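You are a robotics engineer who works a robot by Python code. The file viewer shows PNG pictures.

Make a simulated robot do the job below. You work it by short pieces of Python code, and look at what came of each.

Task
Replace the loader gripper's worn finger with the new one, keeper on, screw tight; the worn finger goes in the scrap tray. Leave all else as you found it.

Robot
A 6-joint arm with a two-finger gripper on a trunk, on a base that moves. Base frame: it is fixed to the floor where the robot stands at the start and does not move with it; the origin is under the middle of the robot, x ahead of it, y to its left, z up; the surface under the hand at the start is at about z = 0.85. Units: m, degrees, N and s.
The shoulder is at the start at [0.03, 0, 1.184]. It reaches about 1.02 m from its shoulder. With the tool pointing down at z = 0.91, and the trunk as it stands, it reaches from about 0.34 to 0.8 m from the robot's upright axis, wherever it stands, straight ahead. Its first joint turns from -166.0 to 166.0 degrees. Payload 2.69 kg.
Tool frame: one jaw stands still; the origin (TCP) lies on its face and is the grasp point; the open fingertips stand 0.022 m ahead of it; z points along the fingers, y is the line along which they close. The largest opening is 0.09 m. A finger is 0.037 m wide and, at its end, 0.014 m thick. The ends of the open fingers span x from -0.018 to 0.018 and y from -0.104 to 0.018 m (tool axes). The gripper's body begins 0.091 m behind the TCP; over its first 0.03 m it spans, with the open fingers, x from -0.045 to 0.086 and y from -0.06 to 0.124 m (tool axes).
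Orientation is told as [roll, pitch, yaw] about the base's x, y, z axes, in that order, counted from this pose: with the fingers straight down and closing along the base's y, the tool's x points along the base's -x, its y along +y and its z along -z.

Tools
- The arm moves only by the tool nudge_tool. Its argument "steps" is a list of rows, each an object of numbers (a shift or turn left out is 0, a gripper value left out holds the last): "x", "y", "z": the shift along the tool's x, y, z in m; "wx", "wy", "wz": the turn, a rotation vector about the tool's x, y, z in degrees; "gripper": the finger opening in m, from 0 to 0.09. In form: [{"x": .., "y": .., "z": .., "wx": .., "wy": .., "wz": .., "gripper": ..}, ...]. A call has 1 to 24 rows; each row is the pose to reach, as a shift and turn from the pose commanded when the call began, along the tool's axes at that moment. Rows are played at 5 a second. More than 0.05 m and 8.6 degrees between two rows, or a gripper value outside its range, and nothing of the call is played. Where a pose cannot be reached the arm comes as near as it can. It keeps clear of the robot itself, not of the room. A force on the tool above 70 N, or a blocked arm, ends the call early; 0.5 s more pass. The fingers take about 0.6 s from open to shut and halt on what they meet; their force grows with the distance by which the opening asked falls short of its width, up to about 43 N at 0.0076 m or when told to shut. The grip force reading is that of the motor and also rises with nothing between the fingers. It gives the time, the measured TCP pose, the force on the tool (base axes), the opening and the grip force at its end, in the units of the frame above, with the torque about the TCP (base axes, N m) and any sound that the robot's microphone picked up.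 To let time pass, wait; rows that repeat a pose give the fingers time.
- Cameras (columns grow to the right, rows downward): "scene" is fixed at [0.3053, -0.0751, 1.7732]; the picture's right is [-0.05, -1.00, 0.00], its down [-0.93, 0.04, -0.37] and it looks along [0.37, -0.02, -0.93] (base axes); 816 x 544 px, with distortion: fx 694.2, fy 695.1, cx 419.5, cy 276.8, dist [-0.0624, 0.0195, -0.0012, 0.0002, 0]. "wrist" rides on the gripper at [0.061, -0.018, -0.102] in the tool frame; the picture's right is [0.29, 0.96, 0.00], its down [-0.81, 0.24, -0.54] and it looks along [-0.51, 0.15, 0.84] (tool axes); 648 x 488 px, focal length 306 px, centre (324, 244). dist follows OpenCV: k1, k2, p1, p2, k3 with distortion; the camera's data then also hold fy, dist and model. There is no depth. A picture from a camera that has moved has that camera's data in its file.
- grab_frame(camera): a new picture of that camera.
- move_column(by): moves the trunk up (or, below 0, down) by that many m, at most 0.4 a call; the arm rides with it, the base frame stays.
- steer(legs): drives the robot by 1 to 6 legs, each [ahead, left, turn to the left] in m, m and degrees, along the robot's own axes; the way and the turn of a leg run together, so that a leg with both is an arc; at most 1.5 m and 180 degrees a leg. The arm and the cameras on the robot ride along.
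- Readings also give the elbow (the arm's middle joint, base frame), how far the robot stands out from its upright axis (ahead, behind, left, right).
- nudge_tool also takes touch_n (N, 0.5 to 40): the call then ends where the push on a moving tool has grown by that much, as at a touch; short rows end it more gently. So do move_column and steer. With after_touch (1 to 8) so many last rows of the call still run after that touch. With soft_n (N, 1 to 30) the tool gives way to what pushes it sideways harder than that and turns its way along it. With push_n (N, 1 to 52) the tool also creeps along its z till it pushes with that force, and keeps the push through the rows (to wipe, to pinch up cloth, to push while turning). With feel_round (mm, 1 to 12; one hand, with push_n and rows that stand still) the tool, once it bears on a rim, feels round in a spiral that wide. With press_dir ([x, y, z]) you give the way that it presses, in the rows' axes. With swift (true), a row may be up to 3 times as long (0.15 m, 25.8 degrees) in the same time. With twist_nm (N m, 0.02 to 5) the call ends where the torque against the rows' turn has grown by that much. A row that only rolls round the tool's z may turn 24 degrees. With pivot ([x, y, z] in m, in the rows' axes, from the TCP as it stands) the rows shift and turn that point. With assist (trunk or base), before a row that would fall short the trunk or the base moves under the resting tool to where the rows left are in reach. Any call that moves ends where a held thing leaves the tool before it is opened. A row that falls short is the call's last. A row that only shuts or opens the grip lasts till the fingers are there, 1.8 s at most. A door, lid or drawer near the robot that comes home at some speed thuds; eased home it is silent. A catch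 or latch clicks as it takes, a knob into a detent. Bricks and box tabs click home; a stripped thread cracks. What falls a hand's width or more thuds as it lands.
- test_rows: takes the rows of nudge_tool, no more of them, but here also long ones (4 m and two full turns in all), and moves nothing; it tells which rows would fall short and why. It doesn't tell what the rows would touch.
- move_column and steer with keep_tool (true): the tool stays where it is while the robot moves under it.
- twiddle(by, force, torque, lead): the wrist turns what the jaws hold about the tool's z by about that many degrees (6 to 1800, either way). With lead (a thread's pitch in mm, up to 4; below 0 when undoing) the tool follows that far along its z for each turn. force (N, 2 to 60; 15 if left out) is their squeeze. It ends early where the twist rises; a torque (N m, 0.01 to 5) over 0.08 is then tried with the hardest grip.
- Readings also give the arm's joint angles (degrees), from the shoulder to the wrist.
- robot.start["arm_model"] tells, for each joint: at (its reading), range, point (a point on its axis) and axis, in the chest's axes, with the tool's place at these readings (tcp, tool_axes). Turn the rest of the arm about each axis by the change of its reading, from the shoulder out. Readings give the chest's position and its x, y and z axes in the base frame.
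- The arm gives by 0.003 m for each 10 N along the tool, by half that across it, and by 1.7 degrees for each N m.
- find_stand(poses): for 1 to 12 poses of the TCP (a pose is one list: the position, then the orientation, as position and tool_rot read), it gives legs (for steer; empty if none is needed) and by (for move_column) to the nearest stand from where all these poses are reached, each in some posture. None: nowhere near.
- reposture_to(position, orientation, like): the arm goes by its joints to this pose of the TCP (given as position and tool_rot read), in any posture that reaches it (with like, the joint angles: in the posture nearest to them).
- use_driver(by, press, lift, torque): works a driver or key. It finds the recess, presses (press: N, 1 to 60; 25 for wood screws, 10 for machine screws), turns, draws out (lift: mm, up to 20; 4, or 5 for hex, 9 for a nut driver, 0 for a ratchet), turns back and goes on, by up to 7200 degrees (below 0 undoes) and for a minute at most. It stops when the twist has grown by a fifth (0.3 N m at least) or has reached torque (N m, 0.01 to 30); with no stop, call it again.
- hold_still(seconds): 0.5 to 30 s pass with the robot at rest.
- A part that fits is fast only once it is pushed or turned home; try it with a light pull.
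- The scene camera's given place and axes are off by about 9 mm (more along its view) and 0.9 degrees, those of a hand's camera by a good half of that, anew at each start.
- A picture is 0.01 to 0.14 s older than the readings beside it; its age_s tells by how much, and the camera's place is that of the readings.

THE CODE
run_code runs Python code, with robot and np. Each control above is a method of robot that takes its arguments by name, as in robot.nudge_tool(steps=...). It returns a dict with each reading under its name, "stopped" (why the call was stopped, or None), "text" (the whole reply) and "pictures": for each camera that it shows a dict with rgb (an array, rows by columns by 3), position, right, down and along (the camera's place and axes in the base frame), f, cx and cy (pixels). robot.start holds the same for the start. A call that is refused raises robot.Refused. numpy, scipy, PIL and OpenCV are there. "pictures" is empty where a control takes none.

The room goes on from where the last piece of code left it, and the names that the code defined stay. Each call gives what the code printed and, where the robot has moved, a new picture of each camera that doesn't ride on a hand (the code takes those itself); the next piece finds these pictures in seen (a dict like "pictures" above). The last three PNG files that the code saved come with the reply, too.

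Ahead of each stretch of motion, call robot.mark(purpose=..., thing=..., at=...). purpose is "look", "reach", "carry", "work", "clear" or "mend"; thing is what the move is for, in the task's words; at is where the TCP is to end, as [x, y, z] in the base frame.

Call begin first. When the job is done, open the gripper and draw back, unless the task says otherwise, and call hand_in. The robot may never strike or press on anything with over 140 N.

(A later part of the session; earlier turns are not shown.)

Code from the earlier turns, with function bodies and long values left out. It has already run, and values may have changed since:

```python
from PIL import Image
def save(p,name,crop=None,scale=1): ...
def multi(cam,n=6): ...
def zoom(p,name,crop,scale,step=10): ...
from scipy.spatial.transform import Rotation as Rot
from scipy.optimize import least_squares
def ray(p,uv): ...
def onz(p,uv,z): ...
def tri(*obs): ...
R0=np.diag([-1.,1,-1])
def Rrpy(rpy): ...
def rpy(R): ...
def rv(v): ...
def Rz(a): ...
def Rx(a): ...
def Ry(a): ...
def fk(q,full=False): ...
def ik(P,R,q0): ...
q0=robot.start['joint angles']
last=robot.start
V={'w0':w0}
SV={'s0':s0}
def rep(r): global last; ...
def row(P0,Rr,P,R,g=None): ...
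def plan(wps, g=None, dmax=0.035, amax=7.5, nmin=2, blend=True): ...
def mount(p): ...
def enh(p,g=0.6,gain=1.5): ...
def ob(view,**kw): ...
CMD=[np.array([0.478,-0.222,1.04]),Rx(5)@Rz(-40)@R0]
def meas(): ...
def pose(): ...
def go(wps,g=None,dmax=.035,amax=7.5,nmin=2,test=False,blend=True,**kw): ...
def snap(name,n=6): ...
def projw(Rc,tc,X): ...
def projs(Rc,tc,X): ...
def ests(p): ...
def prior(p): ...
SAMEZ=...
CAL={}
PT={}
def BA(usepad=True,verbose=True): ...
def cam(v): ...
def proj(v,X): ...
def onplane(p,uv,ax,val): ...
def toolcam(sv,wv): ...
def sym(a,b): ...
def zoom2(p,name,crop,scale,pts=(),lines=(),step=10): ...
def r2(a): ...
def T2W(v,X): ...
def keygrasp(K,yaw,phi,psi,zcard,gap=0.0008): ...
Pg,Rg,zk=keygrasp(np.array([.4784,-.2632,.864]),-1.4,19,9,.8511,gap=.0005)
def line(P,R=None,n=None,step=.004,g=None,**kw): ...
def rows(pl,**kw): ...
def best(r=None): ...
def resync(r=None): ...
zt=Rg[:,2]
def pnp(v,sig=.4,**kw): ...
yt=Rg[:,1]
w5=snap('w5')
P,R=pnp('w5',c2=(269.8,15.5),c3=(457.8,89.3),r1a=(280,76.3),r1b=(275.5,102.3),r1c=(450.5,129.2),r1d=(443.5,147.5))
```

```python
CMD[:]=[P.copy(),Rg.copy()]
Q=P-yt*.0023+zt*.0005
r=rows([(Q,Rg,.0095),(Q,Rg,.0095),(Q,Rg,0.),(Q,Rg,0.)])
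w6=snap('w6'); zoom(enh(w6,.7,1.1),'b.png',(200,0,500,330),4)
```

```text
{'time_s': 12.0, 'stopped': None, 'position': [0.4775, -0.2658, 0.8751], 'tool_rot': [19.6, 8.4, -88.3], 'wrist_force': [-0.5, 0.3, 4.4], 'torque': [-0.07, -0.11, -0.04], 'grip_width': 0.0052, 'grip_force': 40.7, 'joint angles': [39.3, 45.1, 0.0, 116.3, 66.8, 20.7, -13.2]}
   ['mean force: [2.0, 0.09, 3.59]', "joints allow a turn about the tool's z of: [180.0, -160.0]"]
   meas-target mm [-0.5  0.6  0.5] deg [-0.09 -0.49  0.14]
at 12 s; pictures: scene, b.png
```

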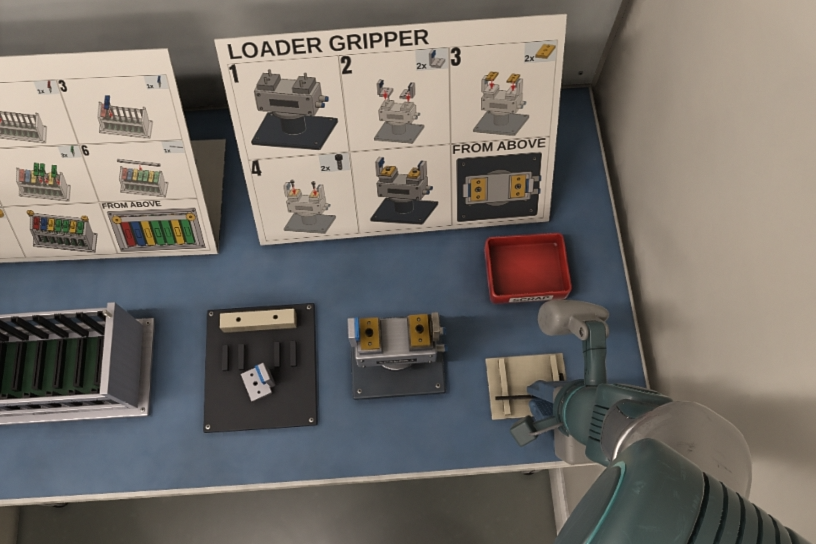

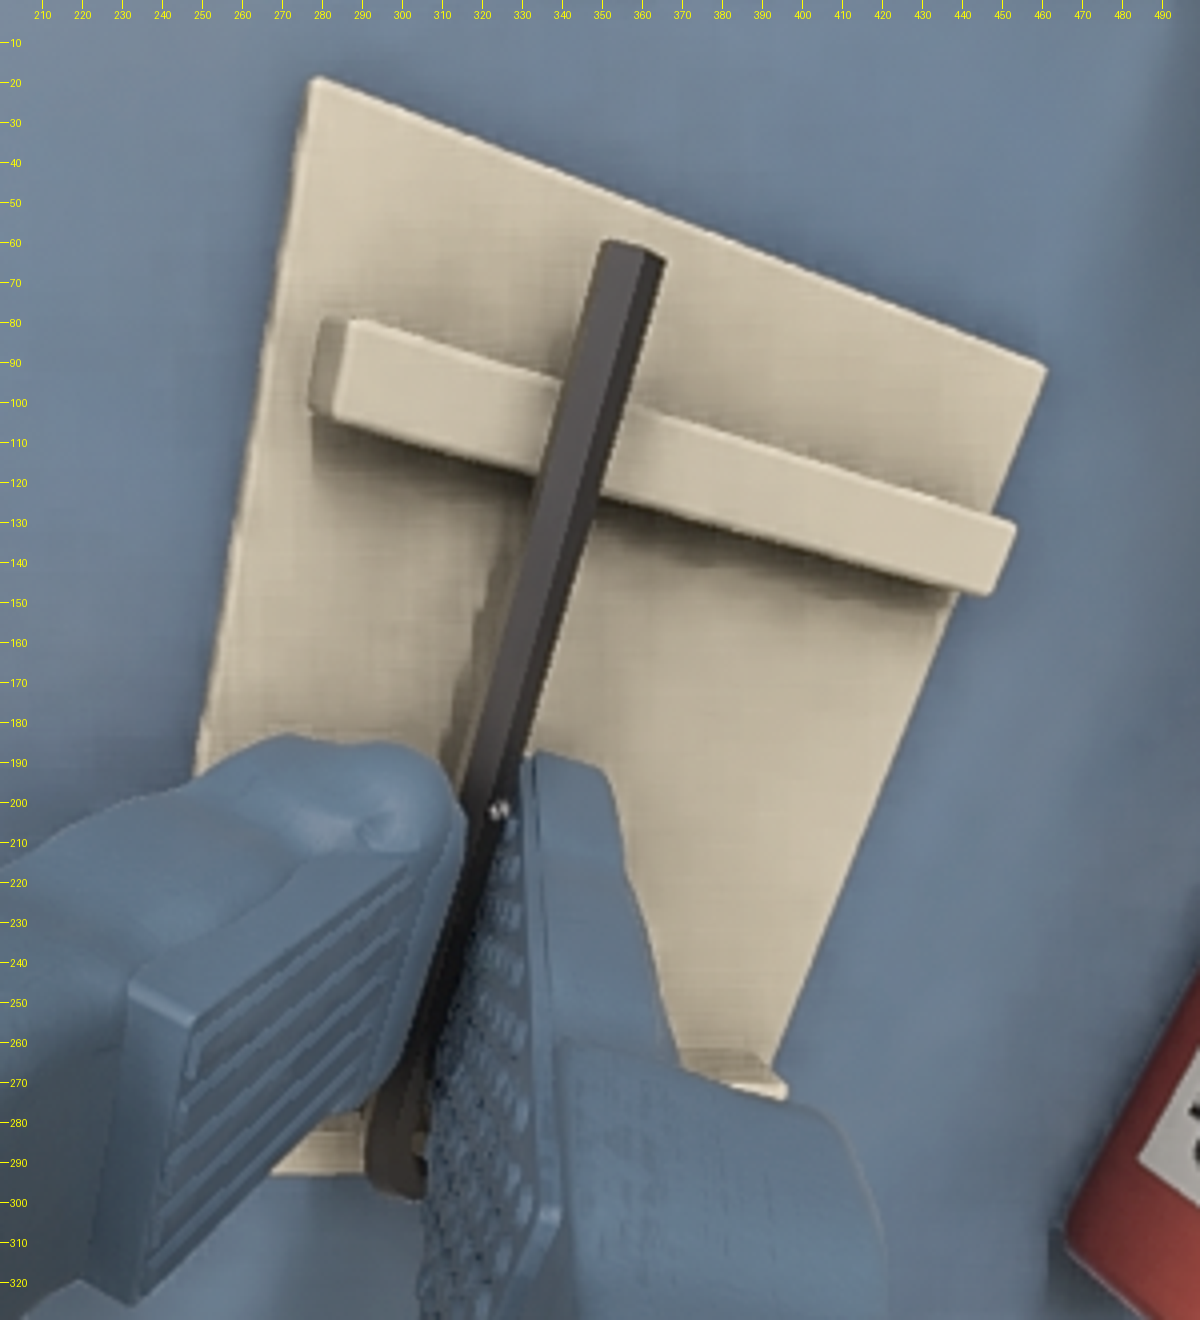

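```python
ob('w4',c2=(282,24.7),c3=(448.7,89.2),r1a=(290.3,78),r1b=(286.3,99.8),r1c=(441.8,125),r1d=(435.7,141.7),r2c=(391.3,255.3),r2d=(387.3,267.3))
ob('w5',c2=(269.8,15.5),c3=(457.8,89.3),r1a=(280,76.3),r1b=(275.5,102.3),r1c=(450.5,129.2),r1d=(443.5,147.5))
ob('w6',c2=(277.3,17.8),c3=(461.7,91.7),r1a=(287,78.2),r1b=(282.4,103.8),r1c=(454,131),r1d=(447,148.7))
ob('w0',nfa=(537.6,198.2),nfb=(515.2,200),nfh=(525.7,203.9),nua=(521,217),nub=(516.3,233.8),wua=(363.2,228),wub=(371,230),lua=(468.5,255),lub=(455.8,273.8),b1=(523.5,269),b2=(515.5,280))
ob('s',nfa=(251,401),nfb=(271.2,391.8),nfc=(240,373.8),nfh=(258.3,391.6),nfm=(254.8,383),nff=(251.2,374.3),nua=(269.3,378.5),nub=(262.6,362.2),wua=(439,331.5),wub=(432.4,331.8),wuc=(437.3,311.7),lua=(348,337.5),lub=(347.2,317.7),b1=(219.2,327.4),b2=(219.6,312.8),b3=(293.5,307.8),b4=(293.7,322.4))
ob('w1',wua=(511,223.5),wub=(524.3,218.3),wuc=(515,255.7),wud=(527.5,251))
SAMEZ+=[('nfa','nfb','nfc','nfh','nfm','nff'),('nua','nub'),('wua','wub','wuc','wud','lua','lub')]; SAMEZ[5]=('hR','hL','b1','b2','b3','b4')
BA()
for k in ('c2','scrR','kRa','hR','hL','nfa','nfb','nfc','nfh','nfm','nff','nua','nub','wua','wub','wuc','wud','lua','lub','b1','b2','b3','b4'): print(k,PT[k],(CAL['sd'][k]*1e3).round(1))
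P,R=CAL['T']['w6']; kt=R.T@(onz(cam('w6'),(358,62),PT['ktip'][2]-.0005)-P); kb=R.T@(onz(cam('w6'),(321.5,195),PT['ktip'][2]-.0005)-P)
kd=(kt-kb)/np.linalg.norm(kt-kb); print(kt,kb,kd)
def align(R,a,b):
    a=R@a; ax=np.cross(a,b); return Rot.from_rotvec(ax/np.linalg.norm(ax)*np.arctan2(np.linalg.norm(ax),a@b)).as_matrix()@R
DN=np.array([0,0,-1.]); UP=-DN
Ri=align(Rz(15)@Ry(-81)@R0,kd,DN); Pi=PT['hR']-Ri@kt; print(Pi,ik(Pi,Ri,q0),fk(ik(Pi,Ri,q0)[0],True)[2])
Rmid=Rz(-15)@Ry(-40)@R0
go([(Q+[0,.005,.05],Rg),([.47,-.22,1.02],Rz(-65)@Ry(-10)@Rx(10)@R0),([.49,-.07,1.085],Rmid),(Pi+[-.02,-.02,.08],Ri),(Pi+[0,0,.02],Ri)],test=True)
```

```text
w0 rms 0.23 [('kLd', array([-1.3, -0.2]))]
w1 rms 0.21 []
w2 rms 0.20 []
w3 rms 0.21 []
w4 rms 0.13 []
w5 rms 0.15 []
w6 rms 0.18 []
s rms 0.18 []
pad 0.014542138532396557 -0.04330745487360394 [-0.4  0.6  1.4 -1.8  0.   1.3 -0.9 -1.3]
mount [-0.14  0.32 -0.04 -0.9   1.66  9.48] [0.15 0.18 0.27 0.92 0.44 1.77] scene [ -0.86   0.28   0.46   3.37 -18.13  -5.15] cost 49.57042845871765
w0 [array([ 0.9,  0.9, -0.1]), array([-0.7,  0.6,  0.3]), array([ 0.9,  0.9, -0.1])] [-0.05 -0.01 -0.1 ]
w1 [array([-0.2, -0.1,  0. ]), array([-0.2,  0.8,  0.1]), array([-0.3,  0.2,  1.2])] [-0.02 -0.07 -0.07]
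w2 [array([0.3, 0.1, 1.2]), array([-0.3,  0.1, -1.1]), array([-0.2,  1.1,  1.2])] [ 0.12 -0.   -0.2 ]
w3 [array([ 0.4,  0.5, -0.2]), array([-0.1, -0.6, -0.8]), array([-0.3,  1.3,  1.7])] [-0.02 -0.18 -0.08]
w4 [array([ 0.3, -0.1,  0.5]), array([-0.9, -0.6, -0.1]), array([-0.3, -0.3,  0.2])] [0.   0.02 0.01]
w5 [array([ 0.8,  0.8, -0.8]), array([-0.8, -1.7,  0.5]), array([-0. , -0.4, -0.1])] [ 0.01 -0.02  0.  ]
w6 [array([-0.1,  0.6,  0.5]), array([ 0.5, -0.9, -0.2]), array([-0.2,  0.5,  0.7])] [-0.08 -0.48  0.18]
c2 [ 0.4538 -0.1984  0.85  ] [0.8 0.7 2. ]
scrR [ 0.5459 -0.1069  0.976 ] [1.2 0.8 2.2]
kRa [ 0.527  -0.1187  0.971 ] [1.1 0.8 2.2]
hR [0.6034 0.084  0.8753] [2.2 1.7 2.7]
hL [0.6026 0.1341 0.8753] [2.4 2.  2.7]
nfa [0.4931 0.117  0.8613] [2.1 1.8 2.7]
nfb [0.504  0.0903 0.8612] [2.  1.7 2.7]
nfc [0.5304 0.1325 0.8612] [2.3 1.9 2.7]
nfh [0.505  0.1074 0.8612] [2.1 1.7 2.7]
nfm [0.5169 0.1124 0.8612] [2.2 1.8 2.7]
nff [0.5289 0.1175 0.8612] [2.2 1.8 2.7]
nua [0.5144 0.0865 0.8931] [2.  1.6 2.6]
nub [0.5368 0.0957 0.8931] [2.1 1.7 2.6]
wua [ 0.5346 -0.1302  0.9979] [1.2 0.8 2.2]
wub [ 0.5347 -0.1229  0.9978] [1.2 0.8 2.1]
wuc [ 0.5581 -0.1297  0.9978] [1.3 0.8 2.1]
wud [ 0.558  -0.1226  0.9978] [1.3 0.9 2.2]
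lua [ 0.5331 -0.025   0.9978] [1.5 1.1 2.2]
lub [ 0.5568 -0.0248  0.9978] [1.5 1.2 2.2]
b1 [0.5923 0.159  0.8753] [2.5 2.1 2.7]
b2 [0.6131 0.1597 0.8753] [2.5 2.1 2.7]
b3 [0.6144 0.0589 0.8753] [2.2 1.7 2.7]
b4 [0.5937 0.0586 0.8753] [2.1 1.6 2.7]
[ 0.0592 -0.0042  0.0213] [ 0.0143 -0.0031  0.0147] [ 0.9889 -0.0256  0.1461]
[0.5907 0.0833 0.937 ] (array([ -3.6806,  60.8257,   0.    , 131.2586, -11.4365, -93.4364,  -0.9189]), np.float64(1.9304387677377804e-27)) [array([0.0305, 0.0001, 1.0098]), array([0.0305, 0.    , 1.1829]), array([0.1365, 0.0069, 1.2424]), array([0.4032, 0.024 , 1.3462]), array([0.4167, 0.0249, 1.2208]), array([0.3635, 0.0214, 0.9718]), array([0.4303, 0.0396, 0.9616])]
23 would fall short: row 15, 16, 17, 18, 19, 20, 21, 22, 23 (row 15: joint 3, 4, 6 at its end (1 is at the shoulder); short by 0.019 m and 6.0 degrees; another posture of the arm reaches the last pose; with assist the robot looks for a place from which the rows are in reach)
at 12 s; pictures: scene
```

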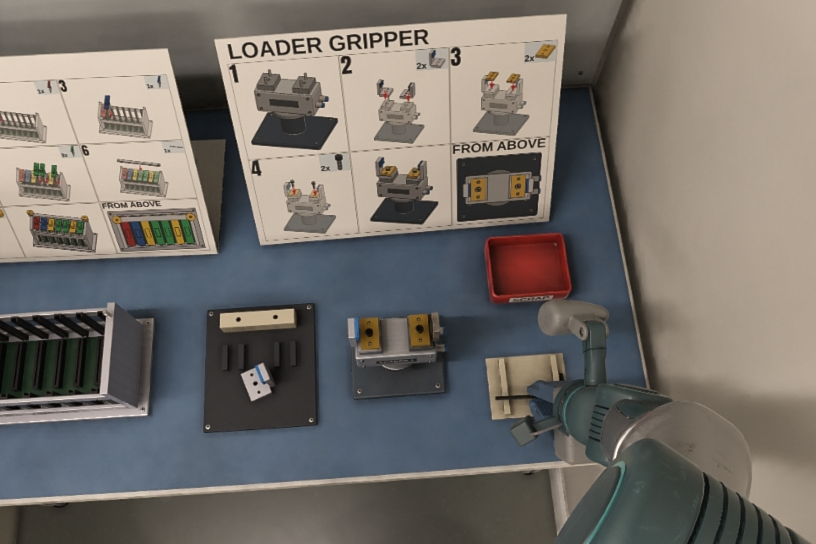

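```python
from scipy.interpolate import CubicSpline
def jpath(wps,seeds,n=40):
    qs=[ik(*pose(),last['joint angles'])[0]]
    for (P,R),sd in zip(wps,seeds): qs.append(ik(P,R,qs[-1] if sd is None else sd)[0])
    qs=np.array(qs); print(qs.round())
    t=np.r_[0,np.cumsum(np.abs(np.diff(qs,axis=0)).max(1)**.7)]
    from scipy.interpolate import PchipInterpolator
    cs=PchipInterpolator(t,qs)
    return [fk(cs(x)) for x in np.linspace(0,t[-1],n+1)[1:]]
Rmid=Rz(-15)@Ry(-25)@R0; Pmid=np.array([.515,-.12,1.07])
pathA=jpath([(Q+[-.003,.003,.04],Rg),(Pmid,Rmid)],[None,q0],20)
for P_,R_ in pathA: print(P_,P_+R_@kt,P_+R_@[.086,-.018,-.105],P_+R_@[0,.124,-.12])
go(pathA,test=True)
print(ik(Pi+[0,0,.03],Ri,[0,60,0,130,0,-90,0]))
```

```text
[[ 39.  46.   0. 115.  64.  21. -10.]
 [ 39.  40.   0. 117.  56.  23.  -2.]
 [ 14.  15.   0. 128.  -3.  11.   4.]]
[ 0.4781 -0.2644  0.8848] [ 0.4801 -0.2026  0.8728] [ 0.4252 -0.1948  0.9902] [ 0.5558 -0.2872  1.0372]
[ 0.4778 -0.2633  0.8946] [ 0.4803 -0.2014  0.8829] [ 0.4255 -0.1938  1.0004] [ 0.5553 -0.2875  1.0469]
[ 0.4768 -0.2625  0.9042] [ 0.4793 -0.2007  0.8925] [ 0.4245 -0.1931  1.01  ] [ 0.5544 -0.2866  1.0564]
[ 0.475  -0.2626  0.9137] [ 0.4765 -0.2008  0.9013] [ 0.4217 -0.1928  1.0188] [ 0.5531 -0.2839  1.0661]
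[ 0.473  -0.2626  0.923 ] [ 0.4727 -0.2011  0.9095] [ 0.4177 -0.1924  1.0268] [ 0.5517 -0.2787  1.0758]
[ 0.4715 -0.2612  0.9322] [ 0.469  -0.2     0.9173] [ 0.4138 -0.1908  1.0345] [ 0.5508 -0.271   1.0851]
[ 0.4706 -0.2583  0.9413] [ 0.4655 -0.1977  0.9248] [ 0.4101 -0.1879  1.0419] [ 0.5505 -0.2609  1.0942]
[ 0.4704 -0.2541  0.9502] [ 0.4622 -0.1943  0.9321] [ 0.4066 -0.184   1.049 ] [ 0.5505 -0.2486  1.1029]
[ 0.4706 -0.2488  0.9591] [ 0.4592 -0.1902  0.9392] [ 0.4032 -0.1793  1.0558] [ 0.5505 -0.2341  1.1113]
[ 0.4715 -0.2425  0.9679] [ 0.4565 -0.1853  0.9461] [ 0.4    -0.1739  1.0625] [ 0.5504 -0.2177  1.1194]
[ 0.473  -0.2351  0.9768] [ 0.4541 -0.18    0.9529] [ 0.397  -0.168   1.0689] [ 0.55   -0.1994  1.127 ]
[ 0.475  -0.2269  0.9858] [ 0.4523 -0.1743  0.9597] [ 0.3942 -0.1618  1.0752] [ 0.5491 -0.1795  1.1343]
[ 0.4778 -0.2177  0.995 ] [ 0.451  -0.1683  0.9665] [ 0.3918 -0.1553  1.0814] [ 0.5473 -0.1581  1.1413]
[ 0.4812 -0.2076  1.0044] [ 0.4505 -0.162   0.9736] [ 0.3897 -0.1486  1.0875] [ 0.5446 -0.1355  1.1478]
[ 0.4852 -0.1965  1.0141] [ 0.4509 -0.1555  0.9809] [ 0.3881 -0.1419  1.0937] [ 0.5406 -0.1118  1.1539]
[ 0.4901 -0.1843  1.0243] [ 0.4523 -0.1486  0.9886] [ 0.3872 -0.1352  1.1001] [ 0.5354 -0.0873  1.1596]
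[ 0.4955 -0.1708  1.0349] [ 0.455  -0.1411  0.9968] [ 0.387  -0.1283  1.1067] [ 0.5286 -0.0623  1.165 ]
[ 0.5016 -0.1557  1.046 ] [ 0.4589 -0.1329  1.0057] [ 0.3877 -0.1212  1.1136] [ 0.5201 -0.0371  1.17  ]
[ 0.5082 -0.1389  1.0577] [ 0.4642 -0.1235  1.0153] [ 0.3894 -0.1138  1.121 ] [ 0.51   -0.0119  1.1745]
[ 0.515 -0.12   1.07 ] [ 0.4708 -0.1125  1.0257] [ 0.3922 -0.1057  1.1288] [0.4981 0.0129 1.1788]
13 every row is in reach
(array([ -3.6805,  55.9244,   0.    , 133.8206, -11.4181, -91.1433,  -0.455 ]), np.float64(6.029974870698245e-25))
at 12 s; pictures: scene
```

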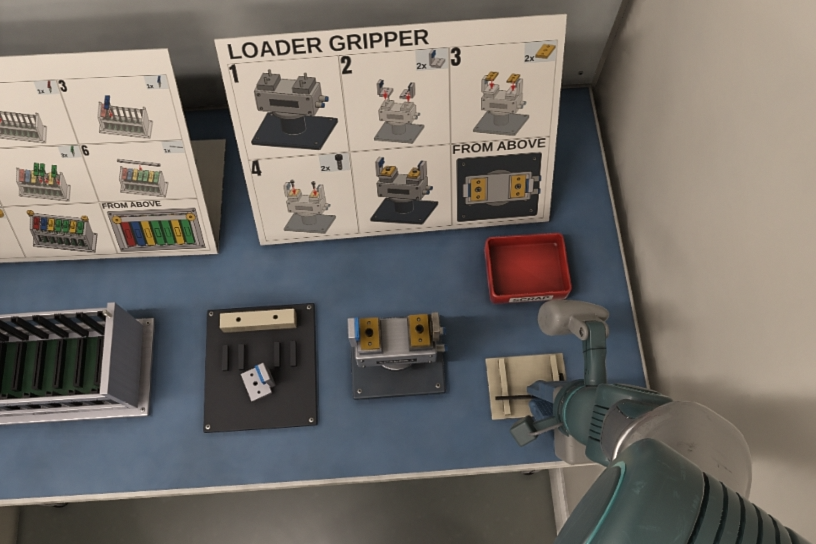

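```python
robot.mark(purpose='carry',thing='hex key',at=Pi.tolist())
Rmid=Rz(-20)@Ry(-22)@R0; Pmid=np.array([.512,-.145,1.06])
pathA=jpath([(Q+[-.003,.003,.04],Rg),(Pmid,Rmid)],[None,q0],20)
go(pathA)
w7=snap('w7'); save(w7,'a.png',scale=2); print(proj('w7',[PT['scrR']]))
```

```text
[[ 39.  46.   0. 115.  64.  21. -10.]
 [ 39.  40.   0. 117.  56.  23.  -2.]
 [ 16.  17.   0. 126.  -6.  15.   9.]]
{'time_s': 13.8, 'stopped': 'stopped in row 8: the held thing left the tool; the commanded pose is now the measured one', 'position': [0.4787, -0.2078, 1.0053], 'tool_rot': [12.3, -9.2, -55.5], 'wrist_force': [-0.2, -0.6, 0.7], 'torque': [-0.03, 0.02, -0.03], 'grip_width': 0.0003, 'grip_force': 33.1, 'joint angles': [28.1, 24.9, 0.0, 123.7, 21.3, 18.8, 7.0]}
   ["joints allow a turn about the tool's z of: [160.0, -180.0]", 'stopped in row 8: the held thing left the tool; the commanded pose is now the measured one']
   meas-cmd mm [0. 0. 0.] deg [0. 0. 0.]
[[568.4696 164.485 ]]
at 15 s; pictures: scene, a.png
```

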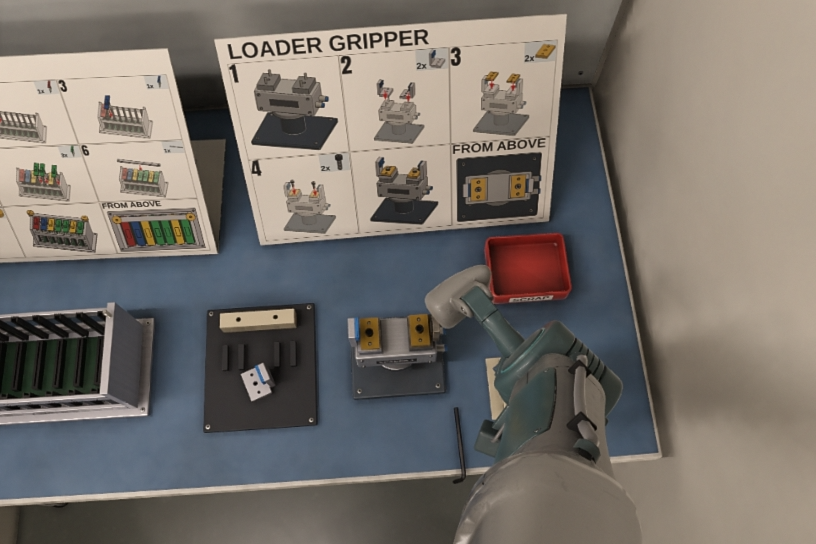

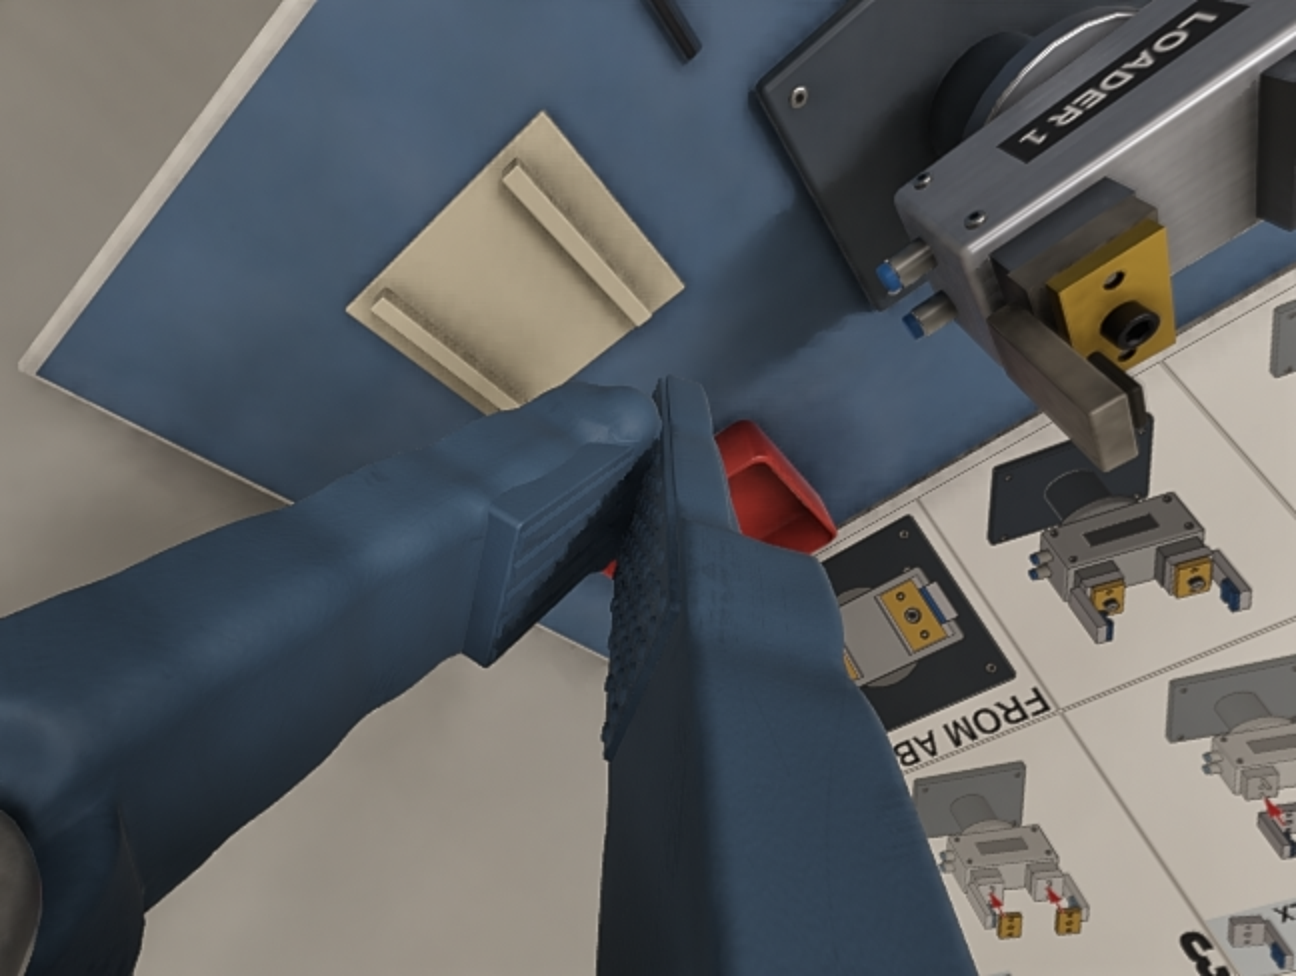

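```python
s7=multi('scene',10); SV['s7']=s7
zoom(enh(s7,.7,1.5),'a.png',(420,395,510,500),11)
zoom(enh(w7,.7,1.3),'b.png',(440,70,620,250),7)
zoom(enh(w7,.7,1.3),'c.png',(160,0,420,260),5)
```

```text
at 17 s; pictures: a.png, b.png, c.png
```

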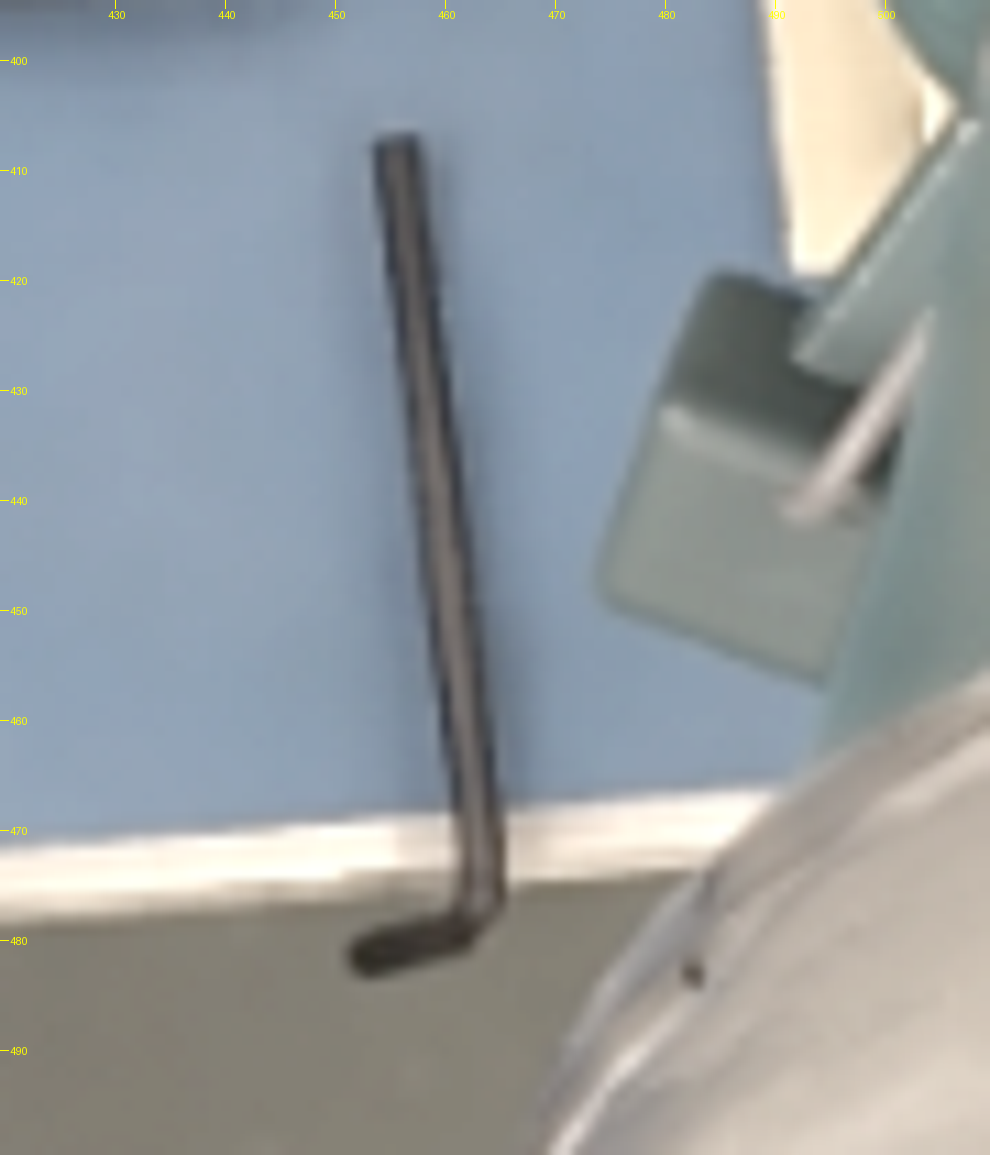

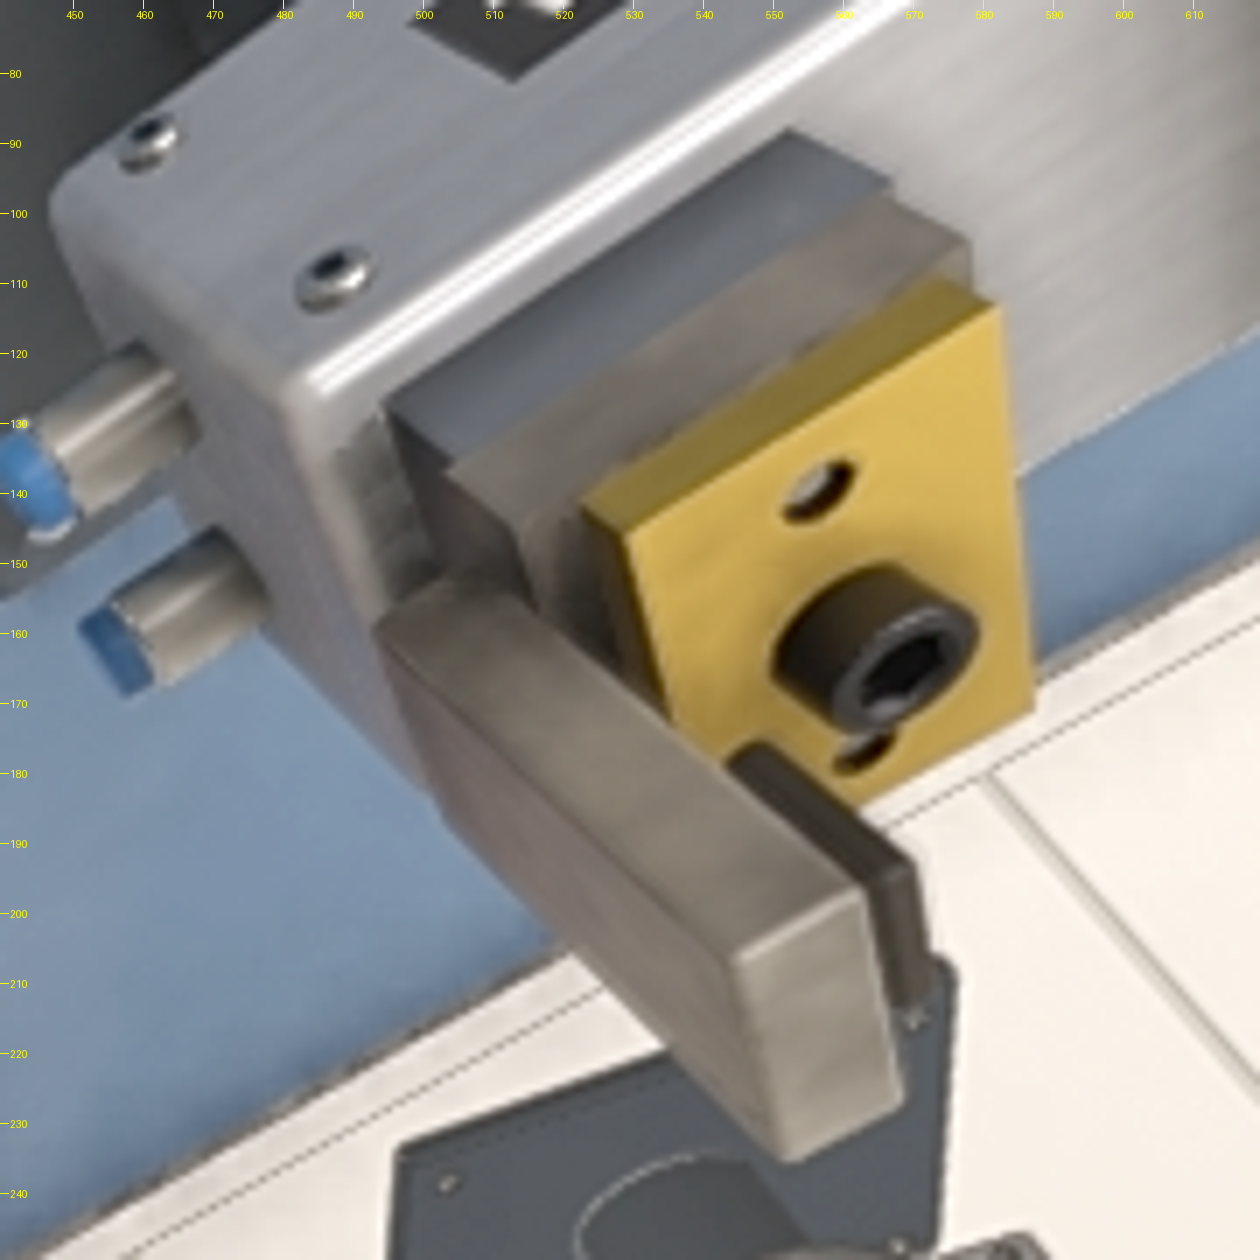

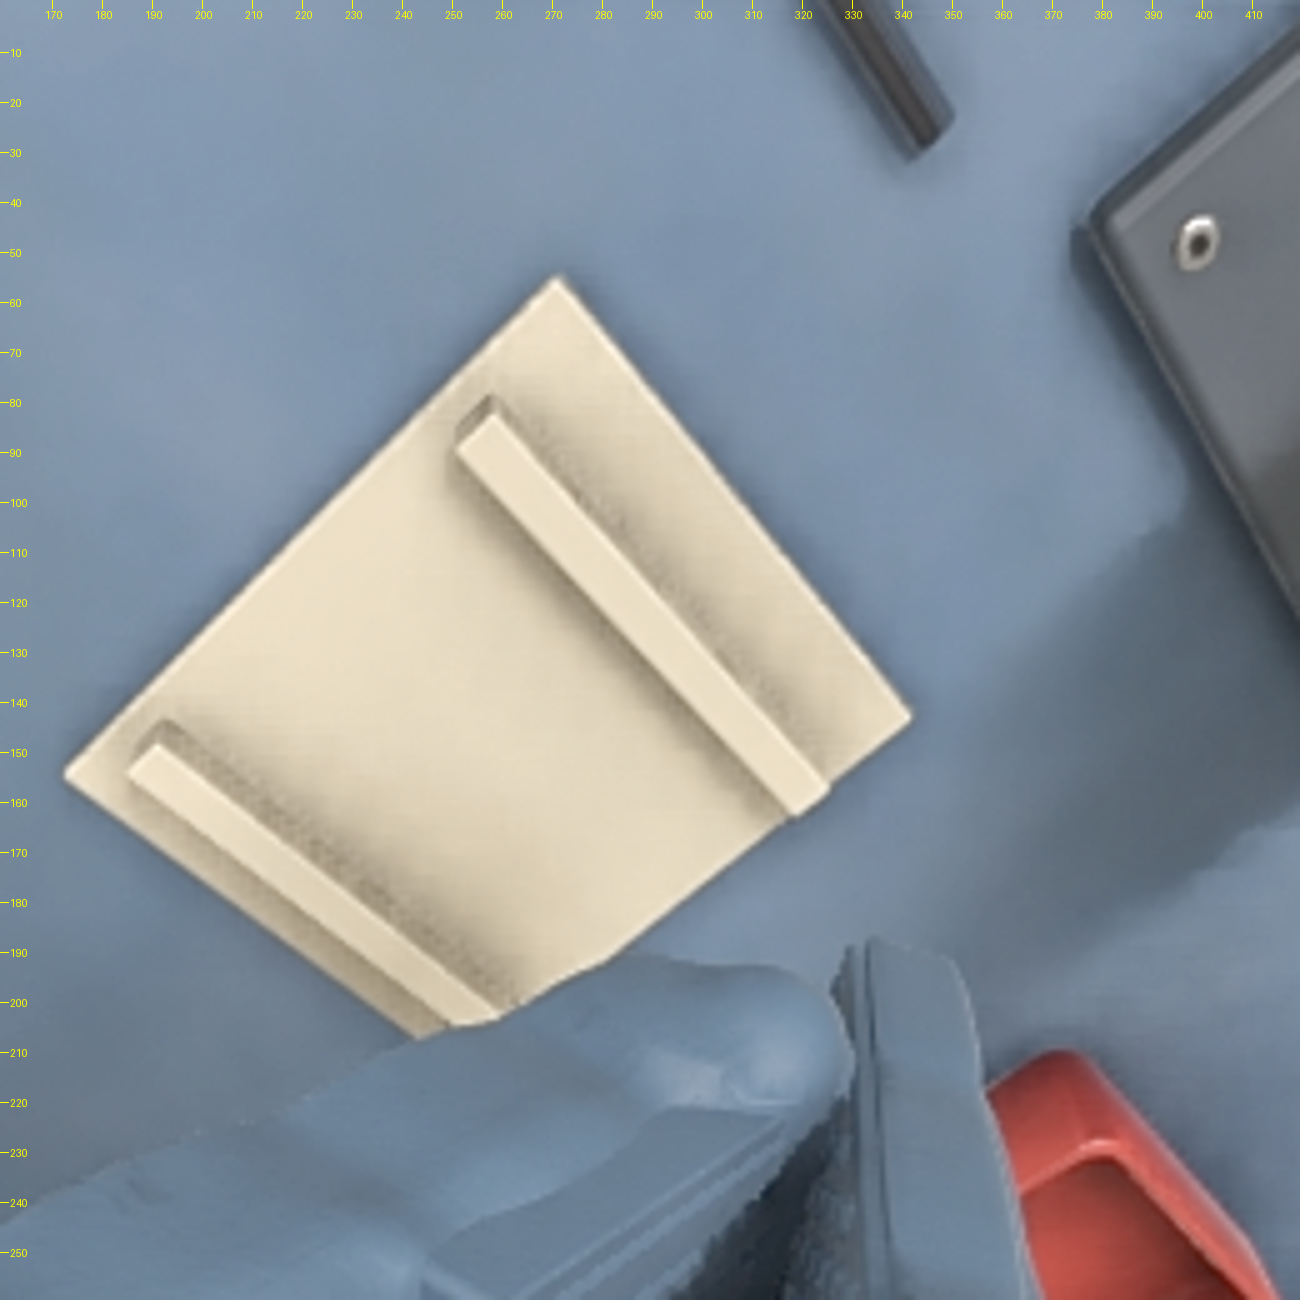

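```python
ob('w7',c1=(171.7,154.5),c2=(271,54.2),c3=(342.3,142.8),r1a=(258,82),r1b=(250.5,89.3),r1c=(325.7,157),r1d=(318.5,163.3),r2a=(191,148),r2b=(184.3,154.3),plateR=(399.3,48.3),
   scrR=(568.3,164.8),pRn=(556.4,139.7),kRa=(529,146),kRb=(582.2,112.9),kRc=(587.4,170.7),pRf=(563,176.5),wua=(544.6,206.6),wub=(562.7,196.8),wuc=(551.8,236.2),wud=(568.8,227),
   kRa0=(522.3,141),kRb0=(575,108.6),fRb=(578.3,104.3),fRb0=(565.5,96.8),fRa0=(503.2,136.3),fRa=(512.5,145),jRb=(567,95.3),jRb0=(552,87.7),jRa0=(494.3,126.8))
BA()
for k in ('c2','scrR','pRn','pRf','kRa','kRb','kRc','wua','wub','wuc','wud'): print(k,PT[k],(CAL['sd'][k]*1e3).round(1))
c=cam('s')
print('edge outer',onz(c,(422,478.2),.849),onz(c,(480,473.9),.849),'inner',onz(c,(422,471.6),.849),onz(c,(486,466.3),.849))
print('edge w7',[onz(cam('w7'),uv,.849) for uv in [(9,183),(142,0),(17.5,187),(159,0)]])
print('edge w3',[onz(cam('w3'),uv,.849) for uv in [(83,0),(105,414),(102,0),(115,411)]])
print('tip',onz(c,(455.5,406.7),.852),onz(cam('w7'),(346,27.7),.852),'arm',onz(c,(463,472),.852),'bend back',onz(c,(462,480.5),.846))
for z in (.822,.826,.83): print('short tip',onz(c,(453,481.4),z))
s7b=multi('scene',4); zoom(enh(s7b,.7,1.5),'a.png',(435,455,485,495),20)
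```

```text
w0 rms 0.23 [('kLd', array([-1.3, -0.2]))]
w1 rms 0.23 []
w2 rms 0.21 []
w3 rms 0.20 []
w4 rms 0.12 []
w5 rms 0.16 []
w6 rms 0.20 []
w7 rms 0.15 []
s rms 0.18 []
pad 0.014539407036219986 -0.04320573804970006 [-0.5  0.7  1.4 -1.7  0.1  1.3 -0.9 -1.3]
mount [-0.16  0.32  0.02 -0.9   1.66  9.62] [0.14 0.17 0.25 0.81 0.41 1.56] scene [ -0.88   0.34   0.51   3.64 -17.2   -4.42] cost 56.404288805467374
w0 [array([1. , 0.8, 0. ]), array([-0.7,  0.5,  0.3]), array([1. , 0.8, 0. ])] [-0.07  0.   -0.1 ]
w1 [array([-0.2, -0.1, -0. ]), array([-0.2,  0.8,  0.1]), array([-0.3,  0.2,  1.2])] [-0.03 -0.06 -0.07]
w2 [array([0.2, 0.1, 1.2]), array([-0.3,  0.1, -1.1]), array([-0.3,  1.1,  1.2])] [ 0.13  0.   -0.22]
w3 [array([ 0.3,  0.5, -0.2]), array([-0.2, -0.6, -0.8]), array([-0.4,  1.4,  1.7])] [-0.02 -0.17 -0.08]
w4 [array([ 0.3, -0.1,  0.5]), array([-0.9, -0.6, -0.1]), array([-0.3, -0.3,  0.2])] [0.   0.02 0.01]
w5 [array([ 0.7,  0.8, -0.8]), array([-0.8, -1.7,  0.6]), array([-0. , -0.4, -0.1])] [ 0.01 -0.02  0.01]
w6 [array([-0.1,  0.6,  0.6]), array([ 0.5, -0.9, -0.1]), array([-0.3,  0.5,  0.8])] [-0.08 -0.47  0.18]
w7 [array([ 0.9,  0.2, -0.9]), array([-0.7, -0.3,  0.6]), array([ 0.9,  0.2, -0.9])] [ 0.08 -0.01  0.05]
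c2 [ 0.4539 -0.1984  0.85  ] [0.8 0.6 1.7]
scrR [ 0.5461 -0.1071  0.9759] [1.1 0.8 1.7]
pRn [ 0.5334 -0.1074  0.9705] [1.  0.7 1.7]
pRf [ 0.5595 -0.1069  0.9705] [1.1 0.8 1.7]
kRa [ 0.5274 -0.1186  0.9706] [1.  0.7 1.7]
kRb [ 0.5272 -0.0964  0.9705] [1.1 0.7 1.7]
kRc [ 0.5656 -0.0957  0.9704] [1.1 0.8 1.7]
wua [ 0.535  -0.13    0.9974] [1.  0.7 1.6]
wub [ 0.535  -0.1228  0.9973] [1.  0.7 1.6]
wuc [ 0.5586 -0.1297  0.9974] [1.1 0.8 1.7]
wud [ 0.5585 -0.1223  0.9973] [1.1 0.8 1.7]
edge outer [ 0.3837 -0.102   0.849 ] [ 0.3846 -0.1768  0.849 ] inner [ 0.392  -0.1025  0.849 ] [ 0.3936 -0.1854  0.849 ]
edge w7 [array([ 0.393 , -0.4108,  0.849 ]), array([ 0.3897, -0.2361,  0.849 ]), array([ 0.3982, -0.4105,  0.849 ]), array([ 0.3952, -0.2289,  0.849 ])]
edge w3 [array([ 0.3895, -0.2117,  0.849 ]), array([ 0.393 , -0.4116,  0.849 ]), array([ 0.3946, -0.2099,  0.849 ]), array([ 0.3979, -0.4102,  0.849 ])]
tip [ 0.4726 -0.1517  0.852 ] [ 0.4723 -0.1511  0.852 ] arm [ 0.388 -0.155  0.852] bend back [ 0.378  -0.1532  0.846 ]
short tip [ 0.3794 -0.1429  0.822 ]
short tip [ 0.3791 -0.1427  0.826 ]
short tip [ 0.3788 -0.1424  0.83  ]
at 17 s; pictures: a.png
```

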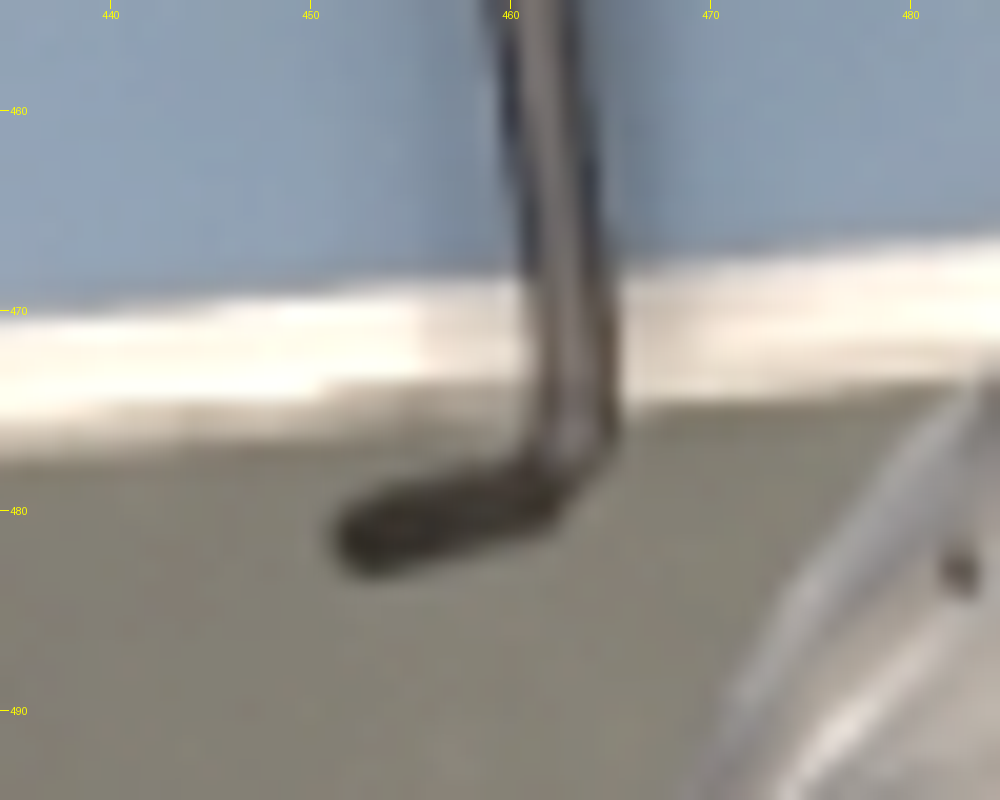

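```python
CMD[:]=[CAL['T']['w7'][0].copy(),CAL['T']['w7'][1].copy()]
Rk=Rz(1.5)@Rx(28)@R0
Kc=np.array([.380,-.1552,.8522])   # corner of the key's two axes
Pk=Kc-Rk@np.array([-.0115,-.0025,-.004]); print(Pk)
robot.mark(purpose='mend',thing='hex key',at=Pk.tolist())
pre=Pk-Rk[:,2]*.04+Rk[:,1]*.003
go([(pre-Rk[:,2]*.03,Rk),(pre,Rk)],g=.02)
w8=snap('w8'); save(w8,'a.png',scale=2)
```

```text
[ 0.3684 -0.1514  0.8498]
{'time_s': 19.4, 'stopped': None, 'position': [0.3685, -0.1677, 0.8867], 'tool_rot': [27.8, 0.3, 1.5], 'wrist_force': [0.3, -0.7, 0.1], 'torque': [-0.03, 0.02, 0.05], 'grip_width': 0.0188, 'grip_force': 0.0, 'joint angles': [39.1, 43.2, 0.0, 122.3, 34.3, 38.6, -72.1]}
   ["joints allow a turn about the tool's z of: [240.0, -100.0]"]
   meas-cmd mm [-0.3 -0.2  0.1] deg [-0.21  0.29  0.  ]
at 21 s; pictures: scene, a.png
```

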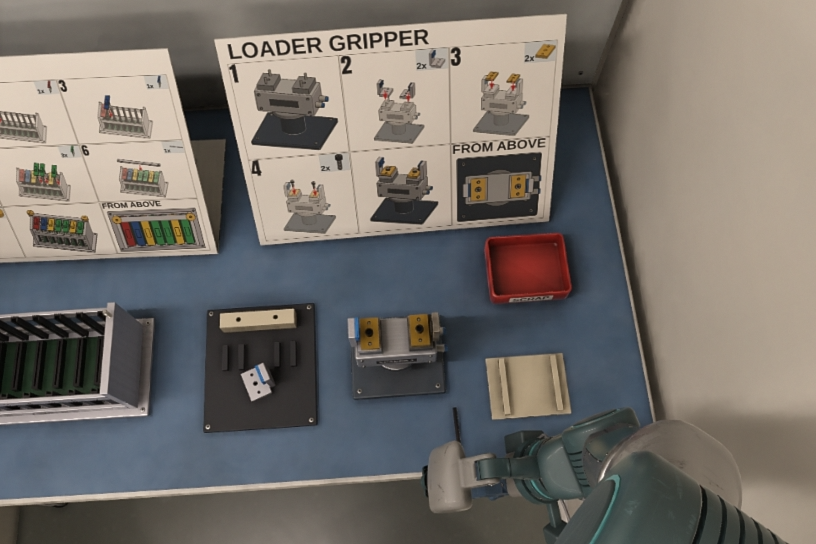

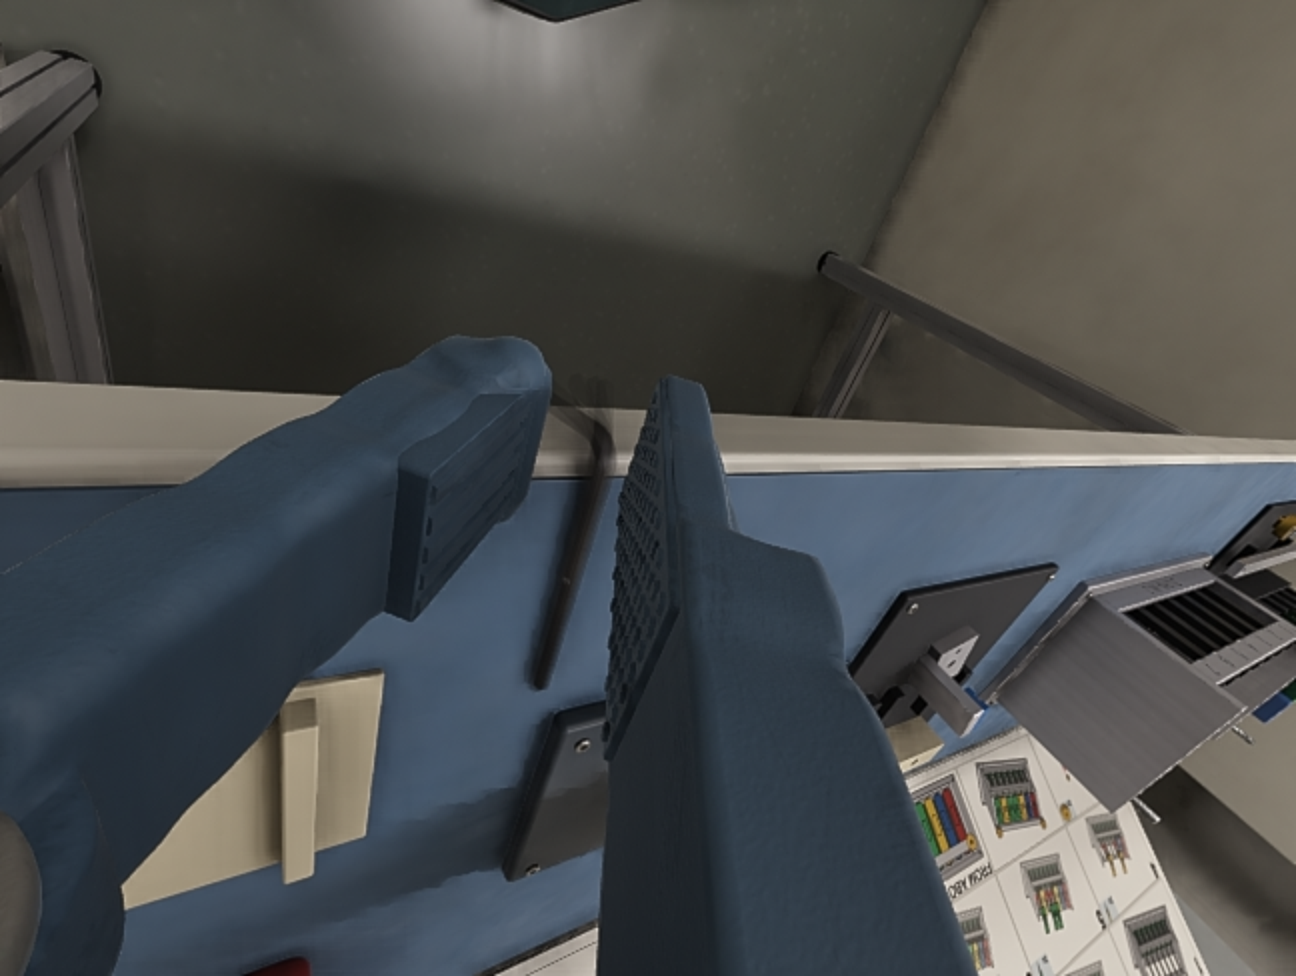

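```python
fr=[robot.grab_frame(camera='wrist')['pictures']['wrist'] for _ in range(8)]
Image.fromarray(np.vstack([np.hstack([enh(f,.6,1.8)['rgb'][160:360,250:350] for f in fr[i*4:i*4+4]]) for i in range(2)])).resize((1400,1400),Image.BICUBIC).save('a.png')
w8=snap('w8'); zoom(enh(w8,.6,1.6),'b.png',(130,160,490,460),4)
s8=multi('scene',4); zoom(enh(s8,.7,1.5),'c.png',(420,395,510,450),11)
```

```text
at 29 s; pictures: a.png, b.png, c.png
```

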